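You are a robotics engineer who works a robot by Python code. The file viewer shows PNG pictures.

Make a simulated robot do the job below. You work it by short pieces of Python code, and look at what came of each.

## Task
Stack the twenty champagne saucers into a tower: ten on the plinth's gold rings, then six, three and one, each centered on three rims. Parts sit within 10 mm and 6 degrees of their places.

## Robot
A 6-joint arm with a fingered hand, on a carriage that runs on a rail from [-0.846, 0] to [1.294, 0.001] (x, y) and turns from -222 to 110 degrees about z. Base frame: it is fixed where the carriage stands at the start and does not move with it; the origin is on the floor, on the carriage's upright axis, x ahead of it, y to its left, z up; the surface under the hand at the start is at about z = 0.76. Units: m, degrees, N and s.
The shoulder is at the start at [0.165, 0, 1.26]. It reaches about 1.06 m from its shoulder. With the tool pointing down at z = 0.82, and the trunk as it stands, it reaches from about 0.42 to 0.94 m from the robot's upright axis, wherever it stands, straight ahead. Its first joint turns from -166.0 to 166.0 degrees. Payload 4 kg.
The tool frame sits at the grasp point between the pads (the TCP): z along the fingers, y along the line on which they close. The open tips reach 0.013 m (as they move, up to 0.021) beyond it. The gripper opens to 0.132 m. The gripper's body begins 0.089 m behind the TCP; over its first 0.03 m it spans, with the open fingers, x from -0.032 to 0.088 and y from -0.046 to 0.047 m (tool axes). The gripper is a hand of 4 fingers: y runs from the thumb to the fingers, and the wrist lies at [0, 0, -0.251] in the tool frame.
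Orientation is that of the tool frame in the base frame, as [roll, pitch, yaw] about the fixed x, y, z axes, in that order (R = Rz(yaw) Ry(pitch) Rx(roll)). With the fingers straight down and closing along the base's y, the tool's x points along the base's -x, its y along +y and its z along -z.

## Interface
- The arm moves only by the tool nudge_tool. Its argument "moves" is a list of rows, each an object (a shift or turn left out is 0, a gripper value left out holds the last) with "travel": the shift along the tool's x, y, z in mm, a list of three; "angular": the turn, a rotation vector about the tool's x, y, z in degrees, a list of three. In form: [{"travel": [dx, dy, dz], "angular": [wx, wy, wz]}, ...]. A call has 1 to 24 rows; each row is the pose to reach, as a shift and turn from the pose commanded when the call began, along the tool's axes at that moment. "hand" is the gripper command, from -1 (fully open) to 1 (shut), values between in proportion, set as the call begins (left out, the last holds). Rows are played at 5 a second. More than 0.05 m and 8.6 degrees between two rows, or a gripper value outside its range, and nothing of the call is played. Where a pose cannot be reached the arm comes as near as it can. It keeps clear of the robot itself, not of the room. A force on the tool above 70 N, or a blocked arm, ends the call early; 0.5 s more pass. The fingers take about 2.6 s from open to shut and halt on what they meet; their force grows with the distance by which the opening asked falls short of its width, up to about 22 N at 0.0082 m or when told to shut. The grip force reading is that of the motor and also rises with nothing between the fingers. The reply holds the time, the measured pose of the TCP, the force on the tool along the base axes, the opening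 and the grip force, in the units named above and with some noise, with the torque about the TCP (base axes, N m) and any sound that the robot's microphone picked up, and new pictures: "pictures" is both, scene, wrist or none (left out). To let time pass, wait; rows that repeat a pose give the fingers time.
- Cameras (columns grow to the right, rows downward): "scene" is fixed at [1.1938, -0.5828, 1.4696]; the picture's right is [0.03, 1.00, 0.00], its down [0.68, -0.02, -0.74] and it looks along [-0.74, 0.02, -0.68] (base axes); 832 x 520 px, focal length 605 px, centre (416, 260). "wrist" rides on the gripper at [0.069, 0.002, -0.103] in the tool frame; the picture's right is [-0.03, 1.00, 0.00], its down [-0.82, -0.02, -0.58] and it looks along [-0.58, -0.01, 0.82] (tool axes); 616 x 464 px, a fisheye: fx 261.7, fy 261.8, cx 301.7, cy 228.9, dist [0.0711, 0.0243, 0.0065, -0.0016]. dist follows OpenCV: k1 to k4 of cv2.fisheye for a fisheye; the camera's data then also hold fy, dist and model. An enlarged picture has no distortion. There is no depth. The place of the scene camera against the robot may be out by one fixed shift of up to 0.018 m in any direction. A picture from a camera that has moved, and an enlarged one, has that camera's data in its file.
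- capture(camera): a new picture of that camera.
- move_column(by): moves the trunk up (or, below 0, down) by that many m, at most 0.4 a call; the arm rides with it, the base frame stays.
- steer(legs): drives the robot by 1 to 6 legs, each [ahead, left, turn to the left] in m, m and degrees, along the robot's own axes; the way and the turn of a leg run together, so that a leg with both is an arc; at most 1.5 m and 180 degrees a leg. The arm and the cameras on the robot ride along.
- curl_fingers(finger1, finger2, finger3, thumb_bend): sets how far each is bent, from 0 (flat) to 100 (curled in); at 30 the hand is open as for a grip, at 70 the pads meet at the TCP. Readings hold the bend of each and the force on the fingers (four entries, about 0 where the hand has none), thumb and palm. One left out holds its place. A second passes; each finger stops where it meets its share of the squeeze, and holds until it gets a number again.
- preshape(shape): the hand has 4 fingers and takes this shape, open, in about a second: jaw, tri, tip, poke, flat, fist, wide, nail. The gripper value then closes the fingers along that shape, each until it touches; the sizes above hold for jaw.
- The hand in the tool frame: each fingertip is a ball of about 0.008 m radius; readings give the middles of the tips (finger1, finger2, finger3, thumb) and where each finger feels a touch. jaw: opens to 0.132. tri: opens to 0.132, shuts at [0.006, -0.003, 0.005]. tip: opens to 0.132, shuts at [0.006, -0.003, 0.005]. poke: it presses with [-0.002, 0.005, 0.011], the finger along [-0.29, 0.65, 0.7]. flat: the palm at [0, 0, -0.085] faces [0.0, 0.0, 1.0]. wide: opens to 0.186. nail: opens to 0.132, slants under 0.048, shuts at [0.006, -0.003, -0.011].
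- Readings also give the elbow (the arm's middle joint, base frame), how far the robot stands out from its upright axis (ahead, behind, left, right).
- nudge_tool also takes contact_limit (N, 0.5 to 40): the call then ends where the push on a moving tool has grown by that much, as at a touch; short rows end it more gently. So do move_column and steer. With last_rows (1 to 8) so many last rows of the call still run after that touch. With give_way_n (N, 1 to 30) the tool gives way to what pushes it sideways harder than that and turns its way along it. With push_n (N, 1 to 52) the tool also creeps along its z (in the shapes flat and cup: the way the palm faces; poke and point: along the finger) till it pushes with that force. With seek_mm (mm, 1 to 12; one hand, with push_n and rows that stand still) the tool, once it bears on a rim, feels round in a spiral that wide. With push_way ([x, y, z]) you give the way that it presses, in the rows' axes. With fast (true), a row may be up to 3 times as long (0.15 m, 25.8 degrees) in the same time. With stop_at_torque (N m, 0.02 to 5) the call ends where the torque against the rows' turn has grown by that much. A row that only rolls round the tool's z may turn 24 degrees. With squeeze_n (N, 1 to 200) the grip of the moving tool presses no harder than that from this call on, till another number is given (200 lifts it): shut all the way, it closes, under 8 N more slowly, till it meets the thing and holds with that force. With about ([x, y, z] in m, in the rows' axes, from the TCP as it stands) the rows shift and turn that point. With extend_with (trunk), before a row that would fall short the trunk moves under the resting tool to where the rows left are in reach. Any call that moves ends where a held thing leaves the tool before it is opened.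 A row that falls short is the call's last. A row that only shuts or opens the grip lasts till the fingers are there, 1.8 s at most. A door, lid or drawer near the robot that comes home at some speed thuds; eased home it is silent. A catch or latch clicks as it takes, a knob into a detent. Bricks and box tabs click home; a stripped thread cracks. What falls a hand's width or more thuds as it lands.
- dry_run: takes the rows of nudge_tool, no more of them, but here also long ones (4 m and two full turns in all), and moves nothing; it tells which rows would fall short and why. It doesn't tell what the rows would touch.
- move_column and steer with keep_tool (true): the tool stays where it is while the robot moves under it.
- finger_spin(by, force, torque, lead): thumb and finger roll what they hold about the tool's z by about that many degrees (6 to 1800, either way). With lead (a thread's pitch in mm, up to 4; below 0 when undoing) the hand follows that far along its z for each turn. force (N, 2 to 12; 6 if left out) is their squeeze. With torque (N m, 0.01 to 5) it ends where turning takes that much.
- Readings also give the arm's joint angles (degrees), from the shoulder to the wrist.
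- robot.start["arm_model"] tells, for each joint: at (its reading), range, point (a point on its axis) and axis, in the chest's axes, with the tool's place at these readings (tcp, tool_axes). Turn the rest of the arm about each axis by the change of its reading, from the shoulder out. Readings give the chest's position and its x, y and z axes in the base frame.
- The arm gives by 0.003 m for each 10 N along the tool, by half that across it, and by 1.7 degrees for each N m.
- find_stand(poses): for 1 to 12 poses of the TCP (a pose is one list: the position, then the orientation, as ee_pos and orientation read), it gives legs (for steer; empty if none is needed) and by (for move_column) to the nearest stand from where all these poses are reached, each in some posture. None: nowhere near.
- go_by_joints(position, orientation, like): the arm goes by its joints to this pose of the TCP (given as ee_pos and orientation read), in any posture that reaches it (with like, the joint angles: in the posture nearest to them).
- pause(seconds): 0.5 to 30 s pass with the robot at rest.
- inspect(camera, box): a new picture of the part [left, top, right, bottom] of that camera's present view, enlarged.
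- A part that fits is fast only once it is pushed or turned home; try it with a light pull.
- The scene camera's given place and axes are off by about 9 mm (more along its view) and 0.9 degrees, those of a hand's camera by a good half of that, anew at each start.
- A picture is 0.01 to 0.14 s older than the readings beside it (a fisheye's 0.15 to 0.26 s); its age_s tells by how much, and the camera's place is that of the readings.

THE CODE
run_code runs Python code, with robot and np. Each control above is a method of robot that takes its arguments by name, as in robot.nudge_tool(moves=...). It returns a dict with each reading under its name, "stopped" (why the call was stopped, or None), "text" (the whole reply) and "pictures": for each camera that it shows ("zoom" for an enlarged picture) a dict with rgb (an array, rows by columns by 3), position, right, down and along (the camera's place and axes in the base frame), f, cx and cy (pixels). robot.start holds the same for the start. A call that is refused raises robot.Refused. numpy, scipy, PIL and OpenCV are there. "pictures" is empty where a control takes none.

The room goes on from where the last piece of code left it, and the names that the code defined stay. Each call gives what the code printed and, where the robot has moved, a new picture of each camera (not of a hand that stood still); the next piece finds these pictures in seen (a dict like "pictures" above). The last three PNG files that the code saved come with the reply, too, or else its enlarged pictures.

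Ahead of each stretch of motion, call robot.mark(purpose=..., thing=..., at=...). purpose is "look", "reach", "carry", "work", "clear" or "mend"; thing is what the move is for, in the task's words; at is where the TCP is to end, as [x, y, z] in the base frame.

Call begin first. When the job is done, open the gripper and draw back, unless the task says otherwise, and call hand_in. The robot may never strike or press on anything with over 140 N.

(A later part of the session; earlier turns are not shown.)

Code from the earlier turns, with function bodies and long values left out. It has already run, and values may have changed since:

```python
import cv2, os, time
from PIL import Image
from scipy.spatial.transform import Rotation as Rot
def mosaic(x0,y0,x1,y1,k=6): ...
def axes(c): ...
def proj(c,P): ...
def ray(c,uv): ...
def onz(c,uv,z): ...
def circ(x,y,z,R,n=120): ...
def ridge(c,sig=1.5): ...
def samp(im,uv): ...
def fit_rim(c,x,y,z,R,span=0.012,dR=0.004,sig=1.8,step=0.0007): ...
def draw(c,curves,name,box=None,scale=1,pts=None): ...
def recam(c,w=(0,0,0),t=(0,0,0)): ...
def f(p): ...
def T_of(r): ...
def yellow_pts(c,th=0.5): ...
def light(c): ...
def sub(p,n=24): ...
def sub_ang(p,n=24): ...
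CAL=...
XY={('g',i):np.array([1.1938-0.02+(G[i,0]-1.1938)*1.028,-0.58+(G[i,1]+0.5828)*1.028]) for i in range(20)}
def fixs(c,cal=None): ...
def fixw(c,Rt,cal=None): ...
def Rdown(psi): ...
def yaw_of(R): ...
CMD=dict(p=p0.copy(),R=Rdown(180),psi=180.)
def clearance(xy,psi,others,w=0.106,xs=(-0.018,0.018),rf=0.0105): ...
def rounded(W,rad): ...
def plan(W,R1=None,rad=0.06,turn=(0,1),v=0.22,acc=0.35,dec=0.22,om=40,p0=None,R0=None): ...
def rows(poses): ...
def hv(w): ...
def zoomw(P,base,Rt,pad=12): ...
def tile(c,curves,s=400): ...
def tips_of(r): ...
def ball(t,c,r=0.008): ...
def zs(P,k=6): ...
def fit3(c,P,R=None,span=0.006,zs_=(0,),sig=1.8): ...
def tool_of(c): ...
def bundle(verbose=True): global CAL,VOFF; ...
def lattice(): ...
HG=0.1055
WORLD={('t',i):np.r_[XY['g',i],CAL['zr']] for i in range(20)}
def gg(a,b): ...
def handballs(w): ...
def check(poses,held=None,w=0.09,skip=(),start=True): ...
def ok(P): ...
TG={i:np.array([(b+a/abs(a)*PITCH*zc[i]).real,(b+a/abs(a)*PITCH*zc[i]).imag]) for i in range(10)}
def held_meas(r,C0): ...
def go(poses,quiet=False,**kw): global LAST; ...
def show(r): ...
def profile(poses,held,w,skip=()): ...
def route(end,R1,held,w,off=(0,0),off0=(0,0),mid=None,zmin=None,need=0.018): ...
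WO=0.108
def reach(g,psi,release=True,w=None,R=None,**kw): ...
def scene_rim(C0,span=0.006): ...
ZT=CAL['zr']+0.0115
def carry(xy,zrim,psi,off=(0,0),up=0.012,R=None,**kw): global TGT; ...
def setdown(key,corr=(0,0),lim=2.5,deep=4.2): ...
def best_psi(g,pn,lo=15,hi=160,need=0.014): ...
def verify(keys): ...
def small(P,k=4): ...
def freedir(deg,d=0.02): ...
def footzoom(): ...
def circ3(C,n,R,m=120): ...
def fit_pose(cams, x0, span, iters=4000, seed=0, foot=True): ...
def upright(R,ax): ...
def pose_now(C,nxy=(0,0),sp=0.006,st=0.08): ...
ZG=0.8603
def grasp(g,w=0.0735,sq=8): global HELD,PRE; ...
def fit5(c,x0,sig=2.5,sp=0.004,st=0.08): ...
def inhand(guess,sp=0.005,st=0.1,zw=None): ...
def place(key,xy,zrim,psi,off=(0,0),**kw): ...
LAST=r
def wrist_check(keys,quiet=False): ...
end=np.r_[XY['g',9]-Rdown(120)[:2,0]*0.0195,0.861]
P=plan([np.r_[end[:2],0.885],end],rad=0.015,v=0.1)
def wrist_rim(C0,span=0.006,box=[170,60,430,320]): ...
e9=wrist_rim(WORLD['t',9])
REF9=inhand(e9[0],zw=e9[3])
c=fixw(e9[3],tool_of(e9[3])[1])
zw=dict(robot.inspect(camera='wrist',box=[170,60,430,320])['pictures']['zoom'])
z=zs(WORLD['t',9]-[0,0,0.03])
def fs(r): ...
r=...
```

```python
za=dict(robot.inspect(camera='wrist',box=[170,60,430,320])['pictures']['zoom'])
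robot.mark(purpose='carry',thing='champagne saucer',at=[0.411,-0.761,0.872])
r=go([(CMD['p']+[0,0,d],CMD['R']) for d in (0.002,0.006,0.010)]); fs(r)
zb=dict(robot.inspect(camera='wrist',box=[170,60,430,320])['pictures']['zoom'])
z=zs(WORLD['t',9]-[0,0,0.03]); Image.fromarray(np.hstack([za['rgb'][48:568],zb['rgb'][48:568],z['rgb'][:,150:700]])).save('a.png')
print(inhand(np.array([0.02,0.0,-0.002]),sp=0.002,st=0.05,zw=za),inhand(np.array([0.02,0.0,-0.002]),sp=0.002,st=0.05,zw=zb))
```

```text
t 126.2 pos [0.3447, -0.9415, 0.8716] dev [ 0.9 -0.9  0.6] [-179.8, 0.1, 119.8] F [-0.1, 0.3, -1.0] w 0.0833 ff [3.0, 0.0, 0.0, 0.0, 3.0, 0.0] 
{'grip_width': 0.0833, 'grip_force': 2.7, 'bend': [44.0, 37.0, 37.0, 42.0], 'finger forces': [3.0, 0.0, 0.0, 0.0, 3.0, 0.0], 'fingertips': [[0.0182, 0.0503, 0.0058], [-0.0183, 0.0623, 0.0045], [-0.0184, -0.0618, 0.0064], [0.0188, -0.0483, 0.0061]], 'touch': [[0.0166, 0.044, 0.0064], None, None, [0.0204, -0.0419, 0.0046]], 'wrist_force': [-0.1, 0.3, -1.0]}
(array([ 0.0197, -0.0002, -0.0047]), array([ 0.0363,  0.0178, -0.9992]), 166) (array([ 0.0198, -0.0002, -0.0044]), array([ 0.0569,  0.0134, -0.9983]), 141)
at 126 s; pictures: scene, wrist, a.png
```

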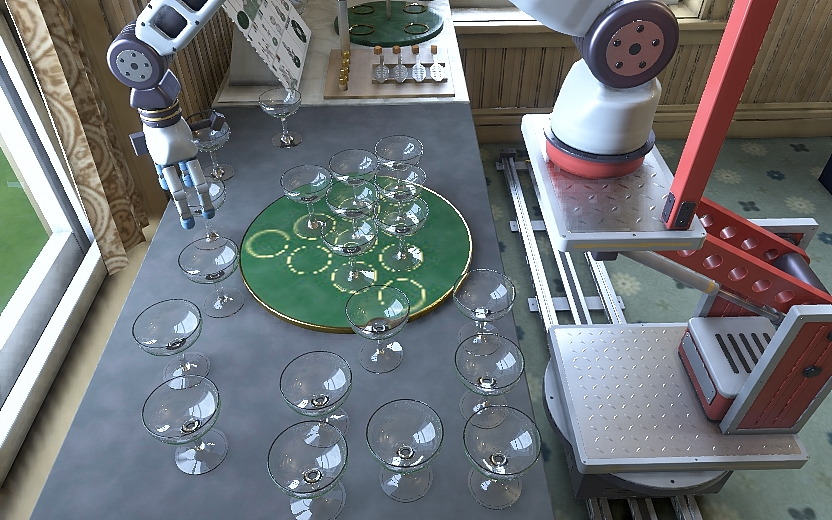

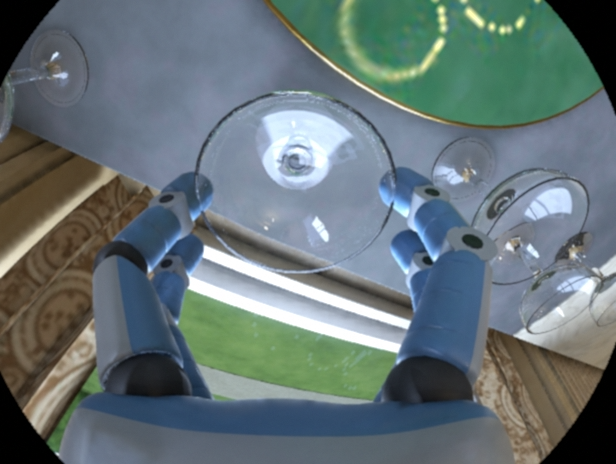

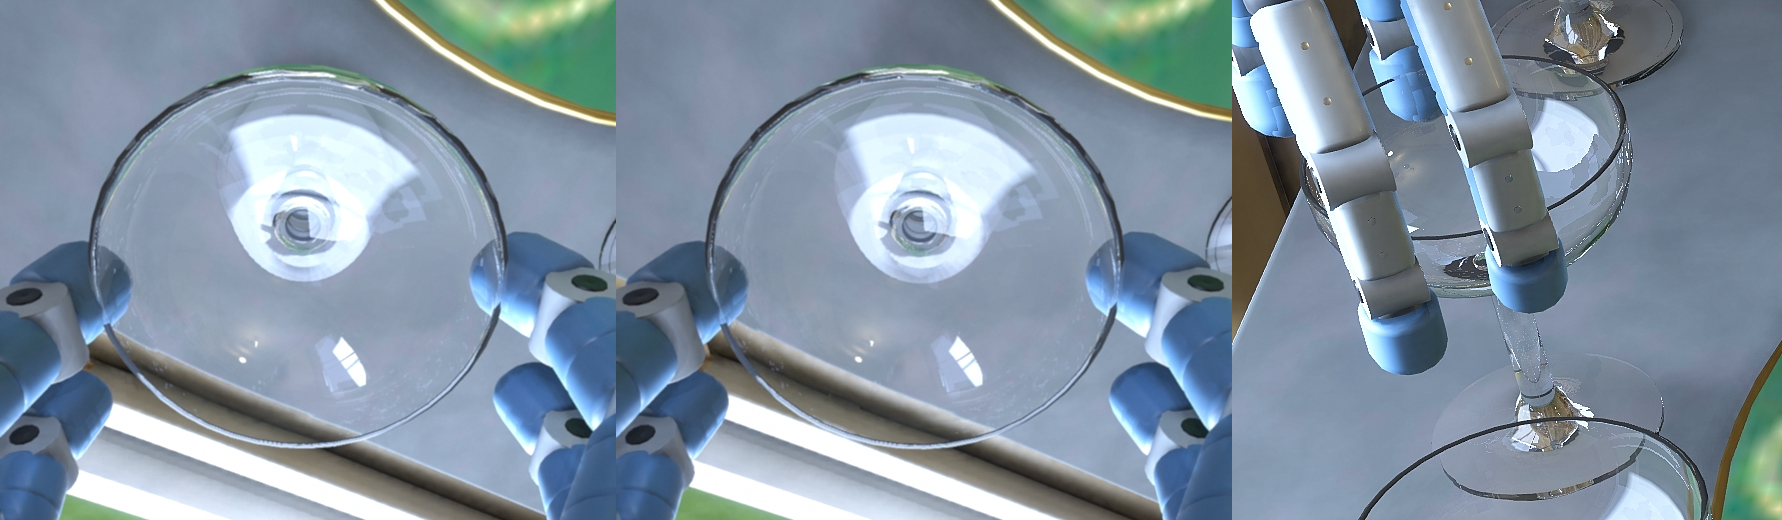

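```python
WORLD.pop(('t',9)); HELD=np.array([0.0198,0.0002,-0.0021])
_hb=handballs
def handballs(w):
    if w!='pinch': return _hb(w)
    A=_hb(0.085); B=_hb(0.108); return np.r_[A[(A[:,0]>0)|(A[:,2]<-0.1)],B[(B[:,0]<0)]]
u8=np.array(freedir(-60,1)); T8=TG[8]+u8*0.0025; TGT=np.r_[T8,ZT]; end=TGT-CMD['R']@HELD
pre=end+np.r_[u8*0.014,0.009]
P=plan([np.r_[CMD['p'][:2],0.902],np.r_[end[:2]+u8*0.045+[-0.01,0],0.902],pre],rad=[(0.025,0.04),(0.06,0.035)],v=0.12,acc=0.2,dec=0.15)
X,C=profile(P,HELD,'pinch'); print(len(P),C.round(3).T); assert ok(P) and C.min()>0.005
robot.mark(purpose='carry',thing='champagne saucer',at=[float(a) for a in end])
r=go(P); fs(r)
C0=CMD['p']+CMD['R']@HELD; print('expected',C0)
zb=dict(robot.inspect(camera='wrist',box=[170,60,430,320])['pictures']['zoom']); print(inhand(HELD,sp=0.003,st=0.06,zw=zb))
p,s,_=scene_rim(C0); print('scene',p)
z=zs(C0-[0,0,0.04],5); Image.fromarray(np.hstack([zb['rgb'][48:568],tile(fixs(z),[circ(*C0,CAL['R'],24),circ(C0[0],C0[1],C0[2]-HG,0.0345,24)],520)])).save('a.png')
```

```text
13 [[0.039 0.039 0.04  0.04  0.041 0.039 0.038 0.033 0.03  0.027 0.025 0.025 0.024 0.024 0.025 0.025 0.028 0.031 0.037 0.038 0.032 0.028 0.024 0.021
  0.018 0.017 0.017]
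 [0.071 0.071 0.071 0.071 0.072 0.069 0.067 0.062 0.056 0.05  0.045 0.041 0.038 0.035 0.033 0.033 0.031 0.028 0.026 0.023 0.022 0.02  0.018 0.016
  0.015 0.015 0.014]]
t 129.0 pos [0.417, -0.7738, 0.8807] dev [-0.8 -0.7 -0.8] [180.0, -0.3, 119.9] F [-0.4, 0.1, -1.8] w 0.0833 ff [3.1, 0.0, 0.0, 0.0, 3.0, 0.0] 
{'grip_width': 0.0833, 'grip_force': 3.1, 'bend': [44.0, 37.0, 37.0, 42.0], 'finger forces': [3.1, 0.0, 0.0, 0.0, 3.0, 0.0], 'fingertips': [[0.0182, 0.0503, 0.0058], [-0.0183, 0.0623, 0.0045], [-0.0184, -0.0618, 0.0064], [0.0188, -0.0483, 0.0061]], 'touch': [[0.0171, 0.0439, 0.0041], None, None, [0.0197, -0.0419, 0.0046]], 'wrist_force': [-0.4, 0.1, -1.8]}
expected [ 0.408  -0.7558  0.8836]
(array([ 0.0197, -0.0004, -0.0043]), array([-0.0213, -0.0302, -0.9993]), 152)
scene [  0.4065  -0.7555   0.0439 103.       0.4865]
at 129 s; pictures: scene, wrist, a.png
```

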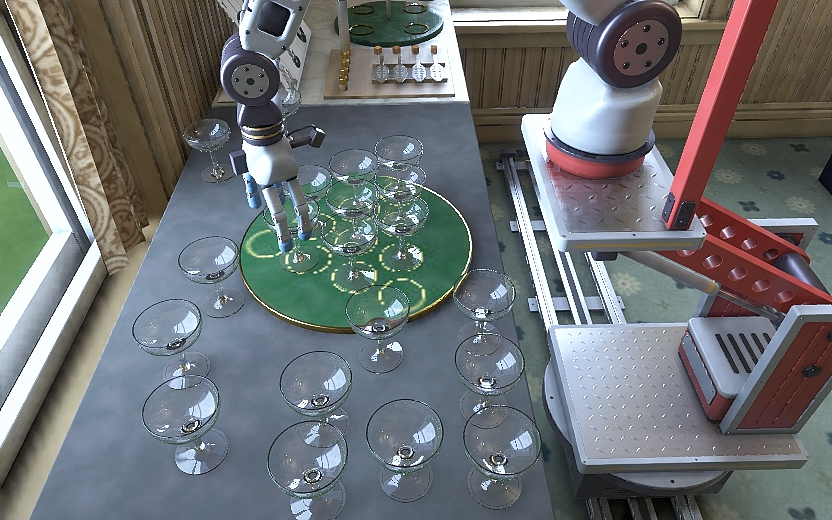

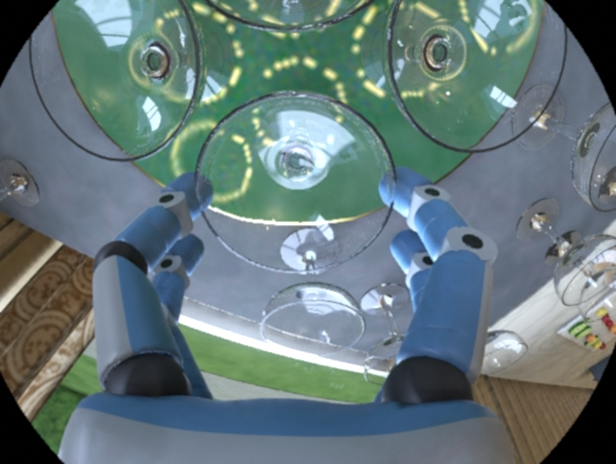

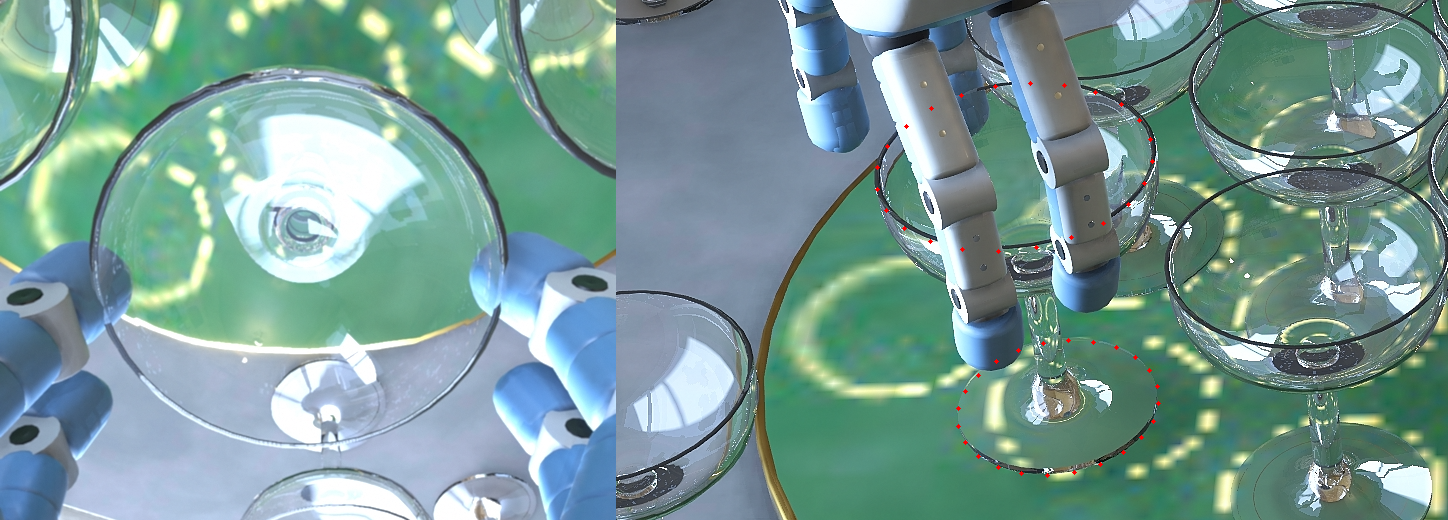

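```python
end=end+[0.0005,0,0]
P=[(end+np.r_[u8*a/1000,d/1000],CMD['R']) for a,d in ((11,7.5),(7,6),(3.5,4.8),(1,3.8),(0,2.8),(0,1.8),(0,0.8),(0,-0.2),(0,-1.2),(0,-2.2),(0,-3.2))]
print(profile(P,HELD,'pinch')[1].min(0))
robot.mark(purpose='carry',thing='champagne saucer',at=[float(a) for a in end])
r=go(P,contact_limit=2.0); fs(r); print(end)
verify([('p',6)])
zb=dict(robot.inspect(camera='wrist',box=[120,20,480,320])['pictures']['zoom'])
z=zs(TGT-[0,0,0.04],5); Image.fromarray(np.hstack([zb['rgb'][48:568],tile(fixs(z),[circ(*TGT,CAL['R'],24),circ(*T8,ZT-HG,0.0345,24)],520)])).save('a.png')
```

```text
[0.0042 0.0046]
t 131.8 pos [0.4113, -0.7601, 0.871] dev [ 0.   0.8 -0. ] [180.0, -0.3, 119.9] F [0.3, -0.2, -1.6] w 0.0834 ff [2.9, 0.0, 0.1, 0.0, 3.0, 0.0] stopped in row 11:
{'grip_width': 0.0834, 'grip_force': 2.8, 'bend': [44.0, 37.0, 37.0, 43.0], 'finger forces': [2.9, 0.0, 0.1, 0.0, 3.0, 0.0], 'fingertips': [[0.0175, 0.0509, 0.0055], [-0.0183, 0.0623, 0.0045], [-0.0184, -0.0618, 0.0064], [0.0188, -0.0483, 0.0061]], 'touch': [[0.0175, 0.0448, 0.0049], None, None, [0.0199, -0.0422, 0.0051]], 'wrist_force': [0.3, -0.2, -1.6]}
[ 0.4113 -0.7609  0.8725]
('p', 6) err vs target [-0.  -0.1] R 0.0441 n 175
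at 132 s; pictures: scene, wrist, a.png
```

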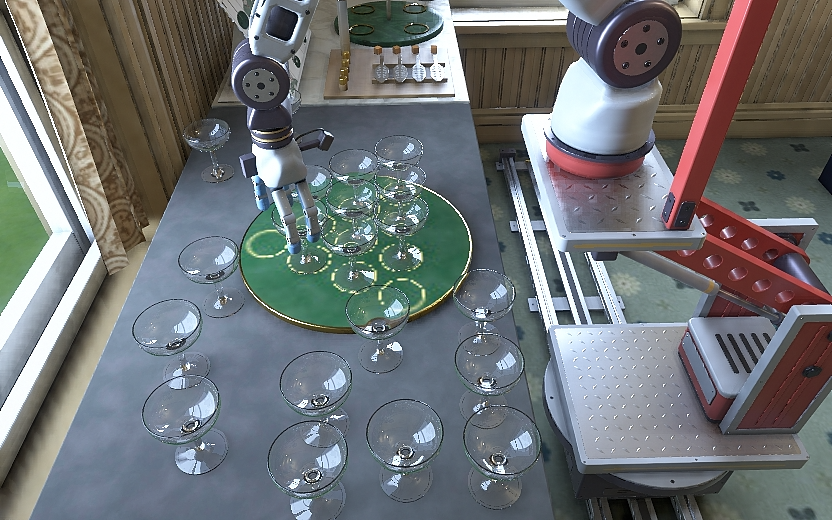

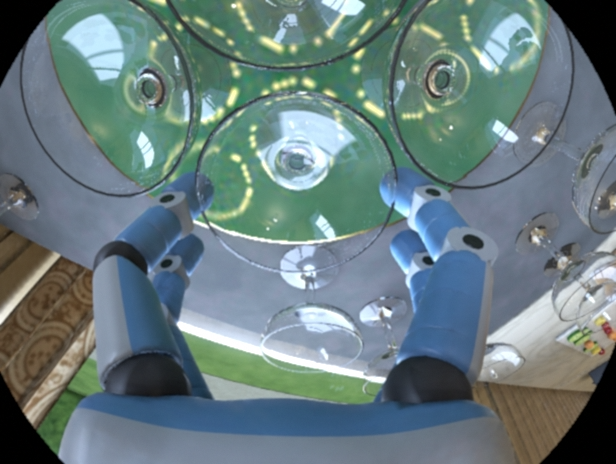

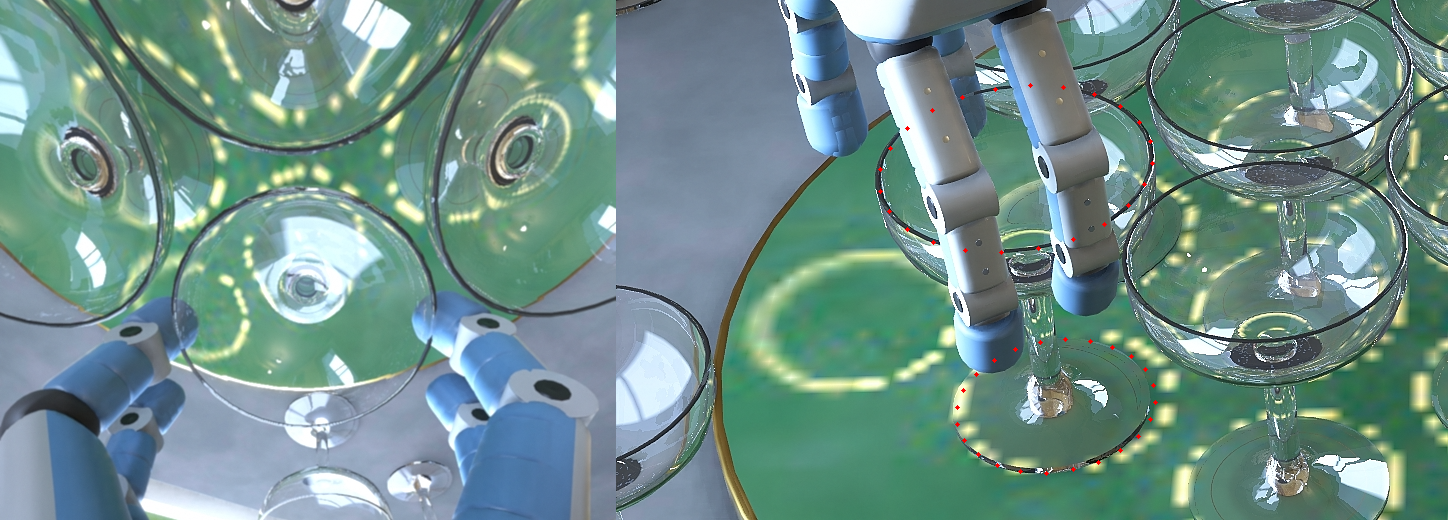

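```python
r=robot.pause(seconds=0.6); print([l for l in r['text'].split('\n') if 'force' in l or 'ee_pos' in l])
mf=r.get('mean force',r['wrist_force'])
if mf[2]<-0.5:
    r=go([(CMD['p']+[0,0,-d/1000],CMD['R']) for d in (0.7,1.4,2.1,2.8,3.5)],contact_limit=2.5); fs(r)
small(TGT-[0,0,0.05],6)
```

```text
['ee_pos: [0.4113, -0.7601, 0.871]', 'wrist_force: [0.0, -0.1, -1.5]', 'mean force: [0.09, -0.19, -1.03]', 'grip_force: 3.1', 'finger forces: [2.8, 0.0, 0.0, 0.0, 2.8, 0.0]']
t 133.7 pos [0.4126, -0.7611, 0.8697] dev [ 1.3 -0.2  0. ] [180.0, -0.3, 119.9] F [-0.2, -0.2, 0.2] w 0.0833 ff [3.1, 0.0, 0.1, 0.0, 2.9, 0.0] stopped in row 4: 
{'grip_width': 0.0833, 'grip_force': 3.2, 'bend': [44.0, 37.0, 37.0, 43.0], 'finger forces': [3.1, 0.0, 0.1, 0.0, 2.9, 0.0], 'fingertips': [[0.018, 0.0502, 0.0065], [-0.0183, 0.0623, 0.0045], [-0.0184, -0.0618, 0.0064], [0.0188, -0.0483, 0.0061]], 'touch': [[0.0171, 0.0439, 0.0054], None, None, [0.0199, -0.0417, 0.0051]], 'wrist_force': [-0.2, -0.2, 0.2]}
at 134 s; pictures: scene, wrist, a.png
```

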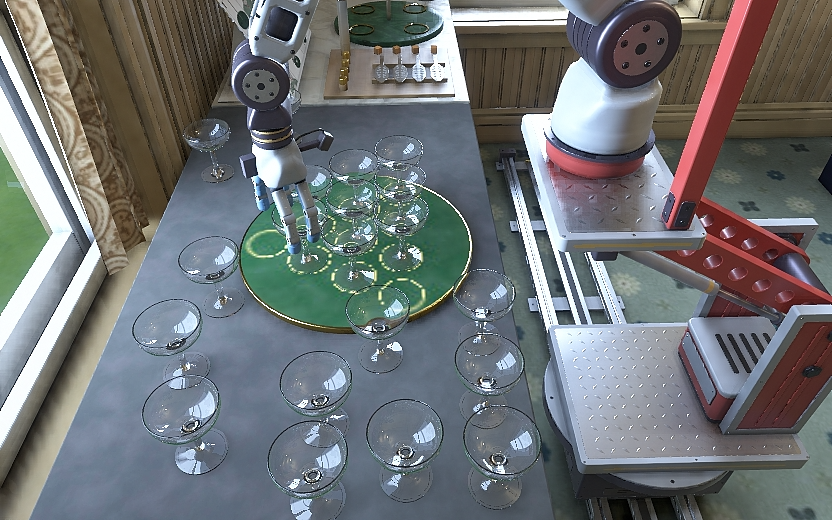

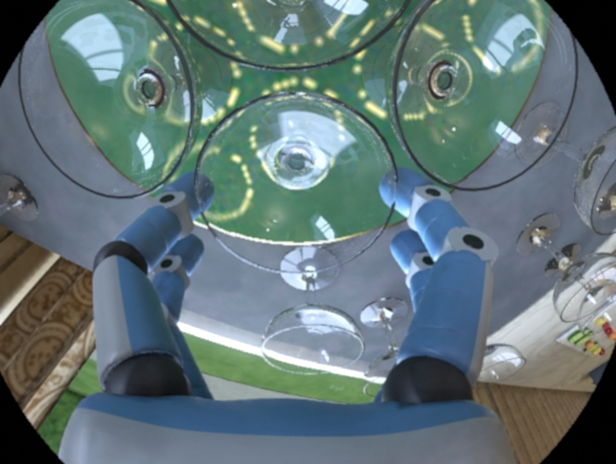

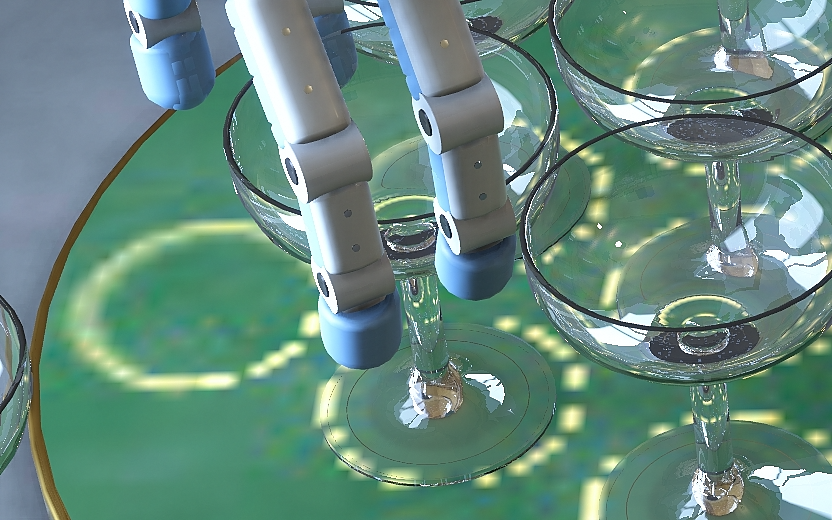

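```python
WORLD['p',8]=TGT.copy()
robot.mark(purpose='clear',thing='champagne saucer',at=[0.42,-0.79,0.92])
r=robot.curl_fingers(finger1=41,thumb_bend=40.5); fs(r)
small(TGT-[0,0,0.03],6)
```

```text
{'grip_width': 0.0978, 'grip_force': 0.0, 'bend': [41.0, 37.0, 37.0, 40.0], 'finger forces': [0.1, 0.0, 0.1, 0.0, 0.1, 0.0], 'fingertips': [[0.0183, 0.0554, 0.0062], [-0.0183, 0.0623, 0.0045], [-0.0184, -0.0618, 0.0064], [0.0178, -0.0572, 0.006]], 'touch': None, 'wrist_force': [0.3, -1.2, -0.2]}
at 135 s; pictures: scene, wrist, a.png
```

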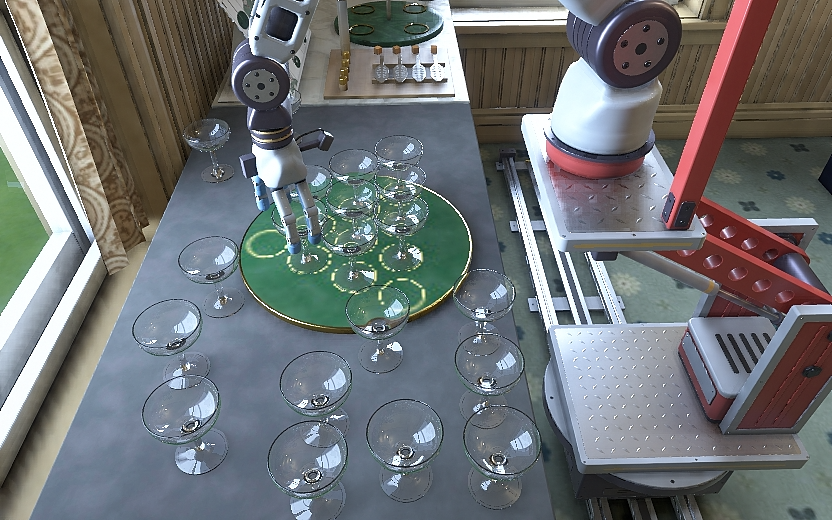

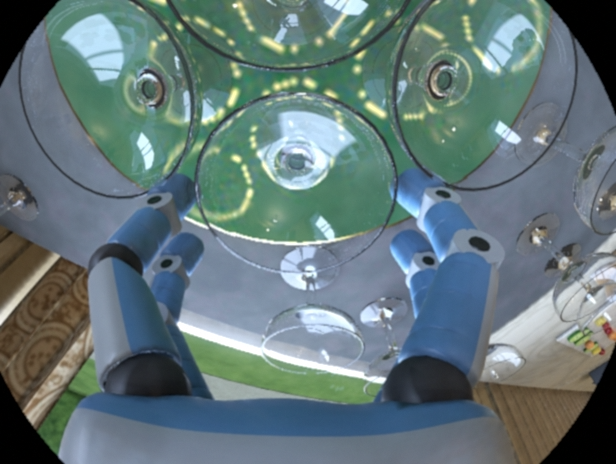

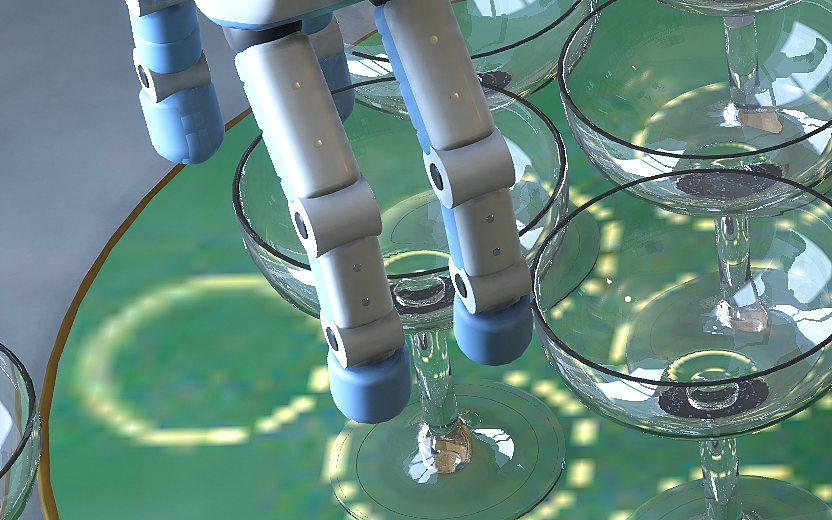

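```python
ps=best_psi(10,90)
end=np.r_[XY['g',10],0.912]
P=plan([CMD['p']+np.r_[u8*0.022,0.008],np.r_[CMD['p'][:2]+u8*0.04,0.925],np.r_[end[:2],0.925],end],Rdown(ps),rad=[0.015,0.025,(0.04,0.012)],turn=(0.3,1),v=0.15,acc=0.2)
print(len(P),profile(P,None,0.098)[1][:,0].round(3)); assert ok(P)
robot.mark(purpose='clear',thing='champagne saucer',at=[float(a) for a in end]); go(P)
handballs=_hb
robot.mark(purpose='reach',thing='champagne saucer',at=[*map(float,XY['g',10]),0.86])
r=robot.preshape(shape='jaw'); print(r['shape'],r['grip_width'])
verify([('p',8),('p',7),('p',6),('p',5),('t',10)]); print(wrist_check([('t',10)])); small([0.353,-0.68,0.83])
```

```text
glass 10 psi 105 clear 0.0217
10 [0.002 0.002 0.002 0.002 0.003 0.005 0.009 0.017 0.027 0.035 0.045 0.048 0.049 0.048 0.047 0.046 0.045 0.043 0.04  0.038 0.037]
t 137.0 pos [0.487, -0.8762, 0.9135] dev [ 0.2 -1.   1.5] [179.8, -0.3, 104.8] F [0.4, -0.2, -0.1] w 0.0978 ff [0.0, 0.0, 0.1, 0.0, 0.1, 0.0] 
jaw 0.1307
('p', 8) err vs target [-0.4 -0.3] R 0.0441 n 178
('p', 7) err vs target [-0. -0.] R 0.0441 n 179
('p', 6) err vs target [-0. -0.] R 0.0441 n 176
('p', 5) err vs target [ 0. -0.] R 0.0441 n 174
('t', 10) err vs target [0.  0.1] R 0.0441 n 126
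('t', 10) [-0.   2.1] [ 0.   1.8 -0.7] 151.0
(array([[ 0.    ,  0.0018, -0.0007]]), array([ 0.4863, -0.8748,  0.9134]))
at 138 s; pictures: scene, wrist, a.png
```

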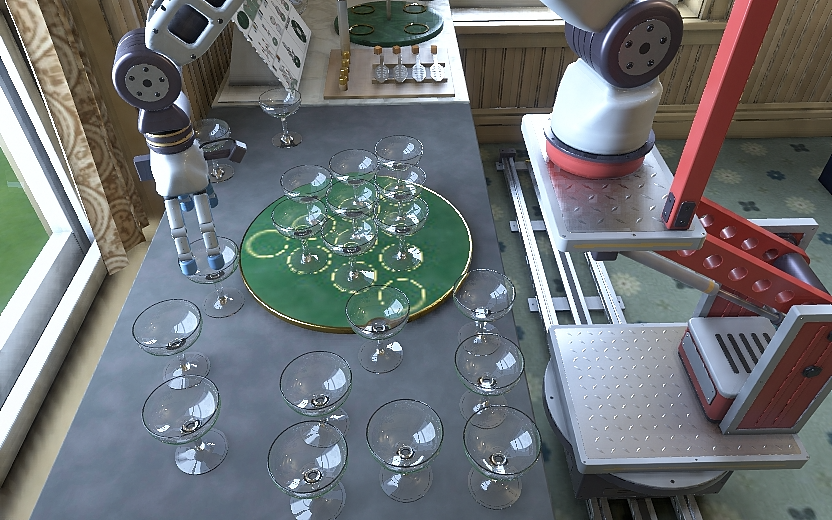

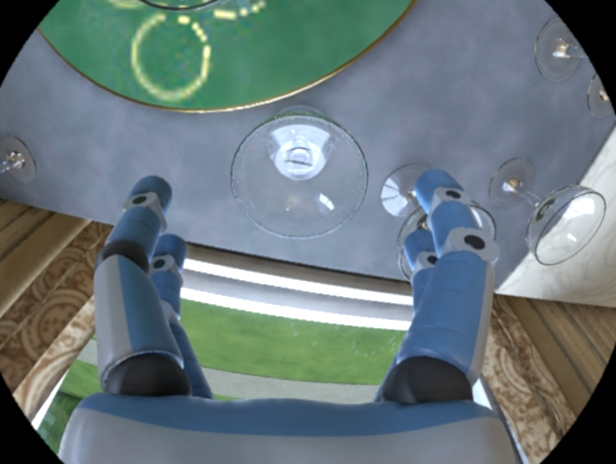

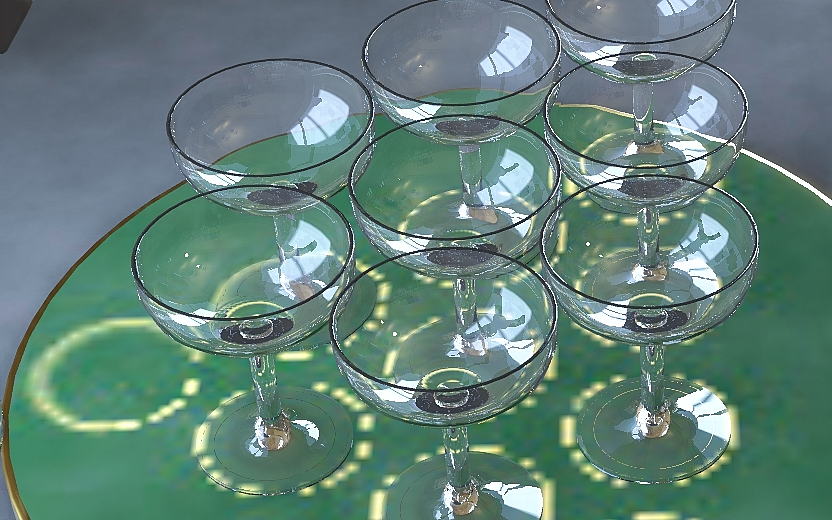

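```python
end=np.r_[XY['g',10],ZG]
robot.mark(purpose='reach',thing='champagne saucer',at=[float(a) for a in end])
go(plan([end],v=0.1),hand=hv(WO))
def eye(zw):
    # patch round the stem's top in the wrist picture, to follow the saucer's lean
    return cv2.cvtColor(zw['rgb'],cv2.COLOR_RGB2GRAY)
def wrist_rim(C0,span=0.004,box=[170,80,430,340]):
    zw=dict(robot.inspect(camera='wrist',box=box)['pictures']['zoom']); pt,Rc=tool_of(zw); c=fixw(zw,Rc)
    p,C,pts=fit3(c,C0,sig=2.5,span=span); ZW.append(zw); return Rc.T@(C-pt),C,p[3],zw,pts
ZW=[]
def place(key,xy,zrim,psi,off=(0,0),**kw):
    w0=LAST['grip_width']
    e,C,n,p,s=carry(xy,zrim,psi,off=off,**kw)
    ew=C[:2]-xy; es=p[:2]-xy
    if n<50: ew=es
    if p[3]<50: es=ew
    err=np.array([0.7*ew[0]+0.3*es[0],0.3*ew[1]+0.7*es[1]])
    Image.fromarray(np.hstack([z['rgb'][100:520:2,60:560:2] for z in ZW[-3:]])).save('b.png')
    assert max(n,p[3])>50 and np.hypot(*err)<0.0045 and np.hypot(*(ew-es))<0.0045 and abs(e[2]+0.0035)<0.004 and LAST['grip_width']>0.0715,'check'
    return setdown(key,corr=-err)
grasp(10,w=0.073); place(('p',9),np.array([0.3517,-0.8236]),ZT,90,off=freedir(-90))
reach(15,best_psi(15,30)); verify([('p',9),('p',8),('p',7)]); small([0.353,-0.68,0.83])
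```

```text
t 139.4 pos [0.4883, -0.8749, 0.8616] dev [1.5 0.3 1.3] [179.8, -0.2, 104.9] F [0.2, -1.4, 0.3] w 0.1065 ff [0.0, 0.0, 0.0, 0.1, 0.0, 0.0] 
before grip [ 0.0015  0.0004 -0.0021] 113.0
t 140.7 pos [0.4883, -0.875, 0.8616] dev [1.5 0.2 1.3] [179.8, -0.2, 104.9] F [0.3, -0.4, 0.6] w 0.0762 ff [5.1, 5.1, 7.2, 0.1, 2.7, 0.1] 
gripped [ 0.0017 -0.0021 -0.0039] 92.0 tips mean [ 0.0001 -0.0021  0.005 ] gf 8.4 [[0.0169, 0.0377, 0.005], [-0.0171, 0.0381, 0.0048], [-0.0177, -0.041, 0.0034], [0.0168, -0.0422, 0.0013]]
route z 0.914 r 0.10 rows 10 start [0.0319 0.0519] end [0.0085 0.0045]
t 143.2 pos [0.3533, -0.8244, 0.8853] dev [-0.5  0.9  1.5] [-179.9, 0.1, 90.2] F [-0.7, 0.1, -1.8] w 0.0751 ff [4.9, 2.2, 4.1, 0.0, 2.0, 0.0] 
held [ 0.0066 -0.0029 -0.0068] 81.0 wrist err [-0.0021  0.0055] scene err [-0.0071  0.0044] 56.0
Traceback (most recent call last):
  File "code46", line 21, in <module>
    grasp(10,w=0.073); place(('p',9),np.array([0.3517,-0.8236]),ZT,90,off=freedir(-90))
                       ~~~~~^^^^^^^^^^^^^^^^^^^^^^^^^^^^^^^^^^^^^^^^^^^^^^^^^^^^^^^^^^^
  File "code46", line 19, in place
    assert max(n,p[3])>50 and np.hypot(*err)<0.0045 and np.hypot(*(ew-es))<0.0045 and abs(e[2]+0.0035)<0.004 and LAST['grip_width']>0.0715,'check'
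           ^^^^^^^^^^^^^^^^^^^^^^^^^^^^^^^^^^^^^^^^^^^^^^^^^^^^^^^^^^^^^^^^^^^^^^^^^^^^^^^^^^^^^^^^^^^^^^^^^^^^^^^^^^^^^^^^^^^^^^^^^^^^^^^
AssertionError: check
at 143 s; pictures: scene, wrist, b.png
```

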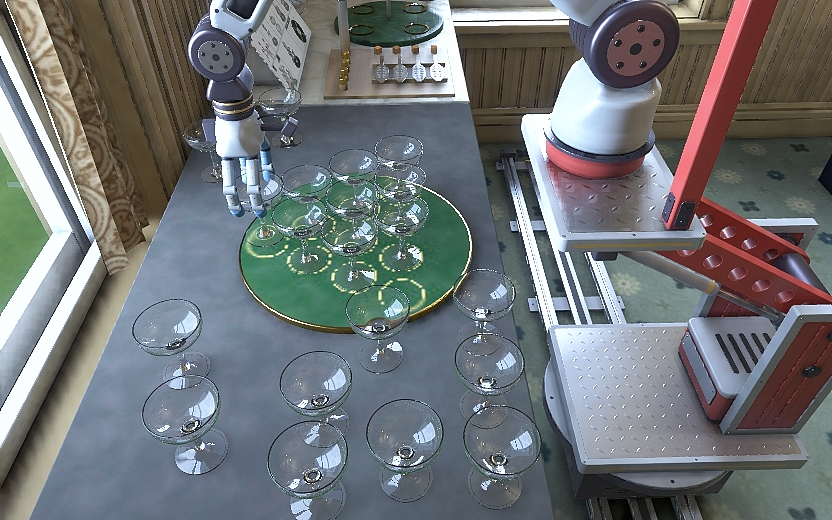

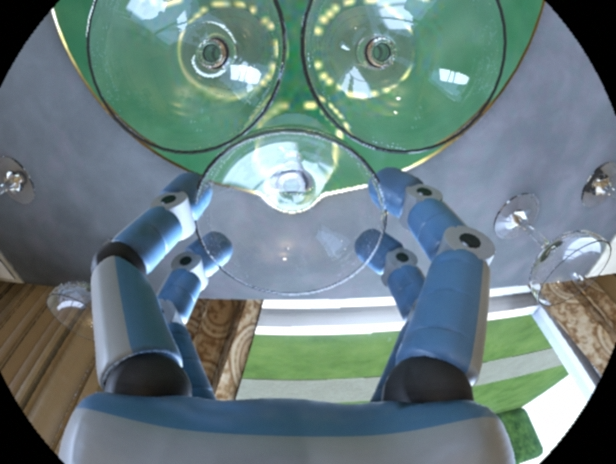

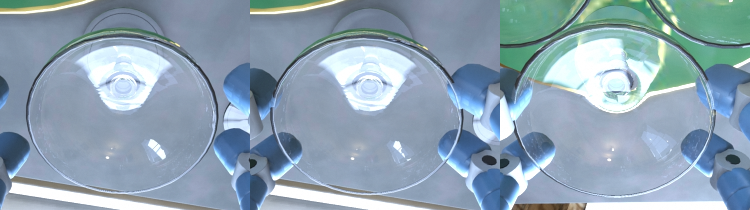

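```python
fs(LAST)
C,n=pose_now(CMD['p']+CMD['R']@np.array([0.006,-0.003,-0.006]),sp=0.005,st=0.15); print(CMD['R'].T@(C-CMD['p']),CMD['R'].T@n)
verify([('p',8),('p',7)])
```

```text
{'grip_width': 0.0751, 'grip_force': 5.7, 'bend': [48.0, 50.0, 48.0, 46.0], 'finger forces': [4.9, 2.2, 4.1, 0.0, 2.0, 0.0], 'fingertips': [[0.0177, 0.0434, 0.0054], [-0.0182, 0.0411, 0.0052], [-0.0182, -0.045, 0.0051], [0.0194, -0.0491, 0.005]], 'touch': [[0.0165, 0.038, 0.004], [-0.0147, 0.0366, 0.0046], [-0.016, -0.0389, 0.0055], [0.0168, -0.0433, -0.002]], 'wrist_force': [-0.7, 0.1, -1.8]}
rim [ 0.3494 -0.8184  0.892 ] tilt 1.7 foot [ 0.3471 -0.8205  0.7866] score 0.7765774726867676
[ 0.0069 -0.0044 -0.0082] [ 0.0198  0.021  -0.9996]
('p', 8) err vs target [-0. -0.] R 0.0441 n 177
('p', 7) err vs target [ 0. -0.] R 0.0441 n 162
at 143 s; pictures: a.png
```

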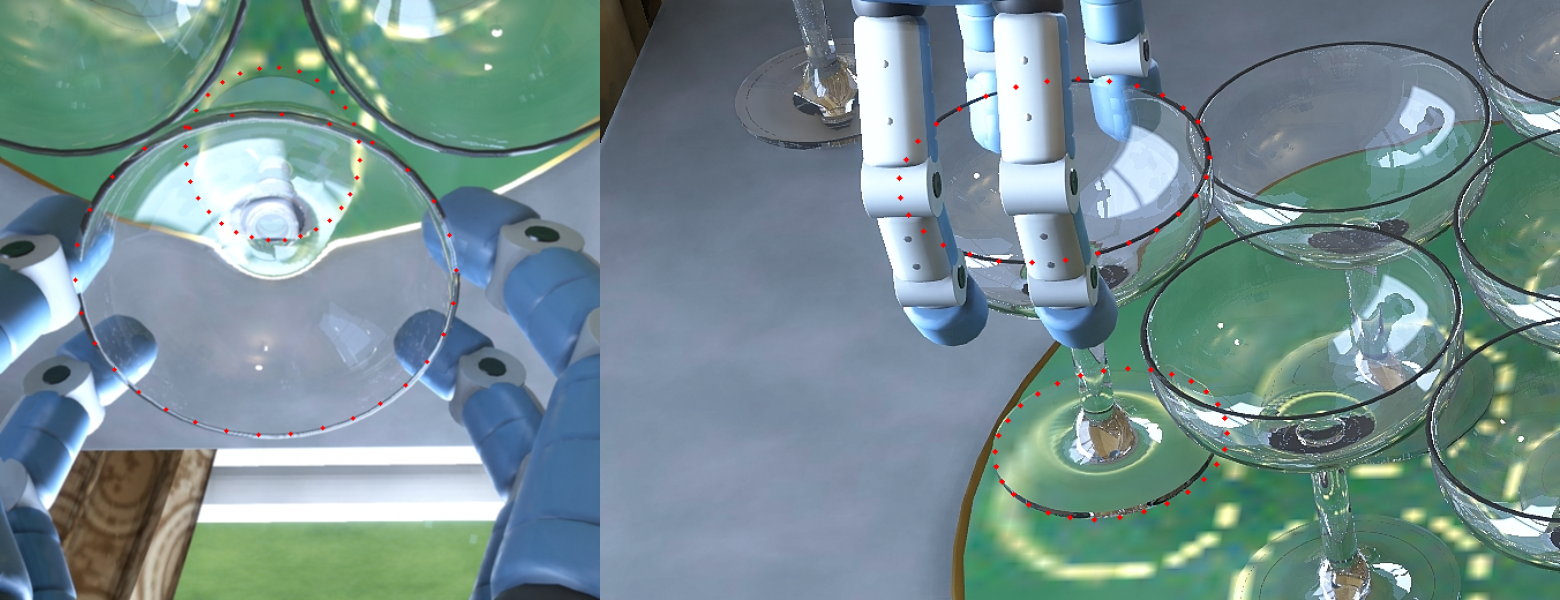

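```python
foot=np.array([0.3466,-0.8226,0.7866]); n=(C-foot)/np.linalg.norm(C-foot)
HELD=CMD['R'].T@(C-CMD['p']); R1=upright(CMD['R'],CMD['R'].T@n); C0=C.copy(); C1=TGT+[0,0,0.010]
rv=Rot.from_matrix(R1@CMD['R'].T).as_rotvec(); P=[]
for u in (0.2,0.55,0.85,1.0):
    R=Rot.from_rotvec(rv*u).as_matrix()@CMD['R']; P.append((C0+(C1-C0)*[u,u,u*u]-R@HELD,R))
print(profile(P,HELD,0.08)[1].round(4).T)
robot.mark(purpose='mend',thing='champagne saucer',at=[float(a) for a in P[-1][0]])
r=go(P); C,n=pose_now(C1,sp=0.004,st=0.06); print(TGT)
```

```text
[[0.0085 0.009  0.0095 0.0102 0.0108 0.0114 0.012  0.0123 0.0127]
 [0.0021 0.0027 0.0014 0.0024 0.0034 0.0043 0.0038 0.0042 0.0045]]
t 144.5 pos [0.3572, -0.8304, 0.8778] dev [ 0.9 -0.2  1.6] [178.6, -2.5, 90.3] F [-0.2, 0.3, -2.0] w 0.0752 ff [6.4, 3.2, 5.4, 0.0, 3.5, 0.1] 
rim [ 0.3507 -0.8241  0.8823] tilt 1.4 foot [ 0.3522 -0.8222  0.7768] score 0.6824370622634888
[ 0.3517 -0.8236  0.8746]
at 144 s; pictures: scene, wrist, a.png
```

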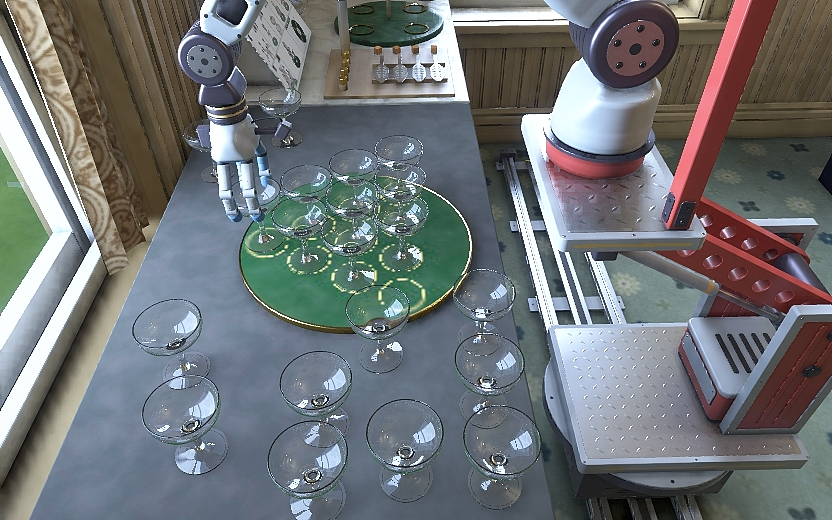

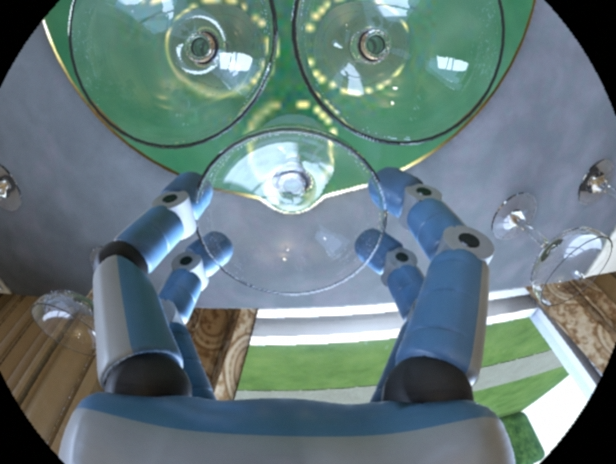

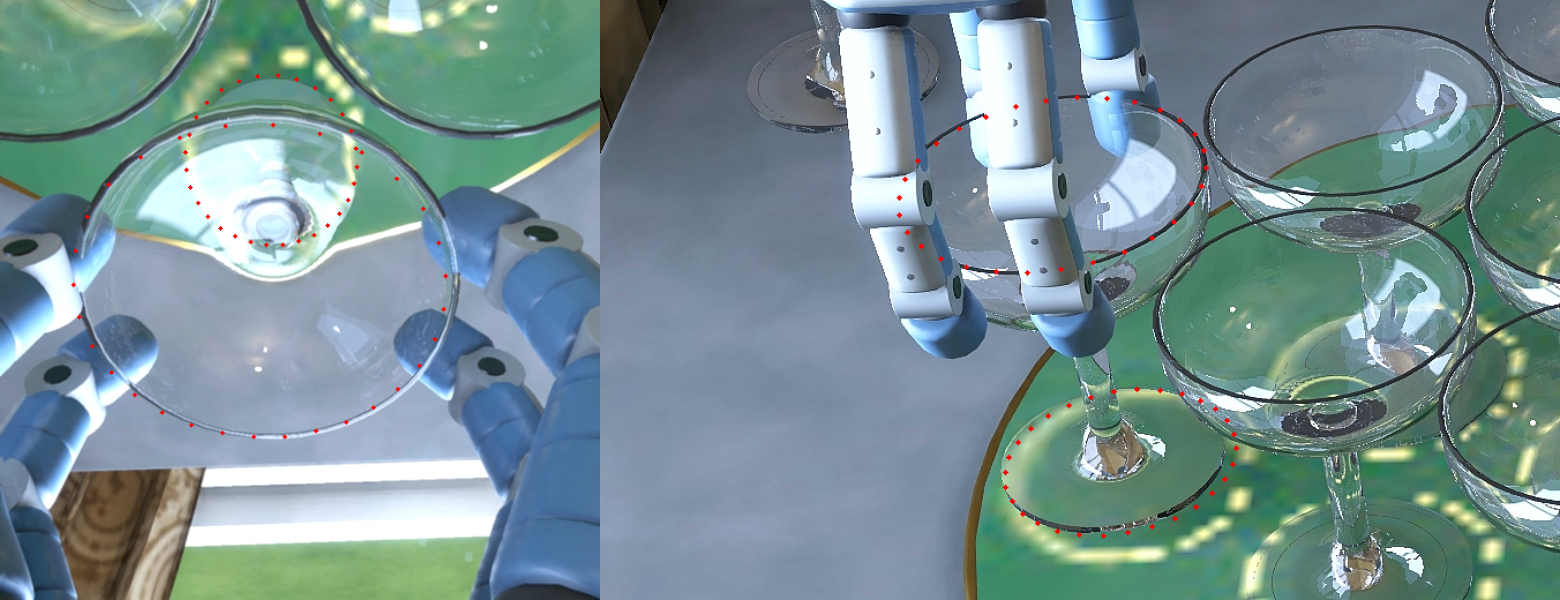

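```python
setdown(('p',9),corr=(0.0003,0.0003),deep=5.2)
print(LAST['wrist_force'])
assert LAST['wrist_force'][2]>-0.8
ZG=0.8625
reach(15,best_psi(15,30),w=0.110); verify([('p',9),('p',8),('p',7)]); small([0.353,-0.68,0.83])
```

```text
t 146.3 pos [0.3564, -0.8293, 0.8684] dev [-0.2  0.6  0. ] [178.7, -2.3, 90.2] F [0.1, 0.0, -0.3] w 0.0752 ff [5.3, 2.5, 4.0, 0.1, 2.5, 0.1] stopped in row 7: 
touch at 2.2 mm from the expected height
[0.1, 0.0, -0.3]
glass 15 psi 60 clear 0.025
route z 0.908 r 0.06 rows 14 start [0.0039 1.    ] end [0.0093 1.    ]
t 151.2 pos [0.6073, -0.616, 0.8613] dev [ 0.9 -1.  -1.2] [-179.9, 0.1, 59.8] F [0.0, 0.2, 0.0] w 0.1113 ff [0.1, 0.0, 0.0, 0.0, 0.0, 0.0] 
('p', 9) err vs target [ 1.5 -0.1] R 0.0441 n 178
('p', 8) err vs target [ 0. -0.] R 0.0441 n 178
('p', 7) err vs target [0.  0.1] R 0.0441 n 180
at 151 s; pictures: scene, wrist, a.png
```

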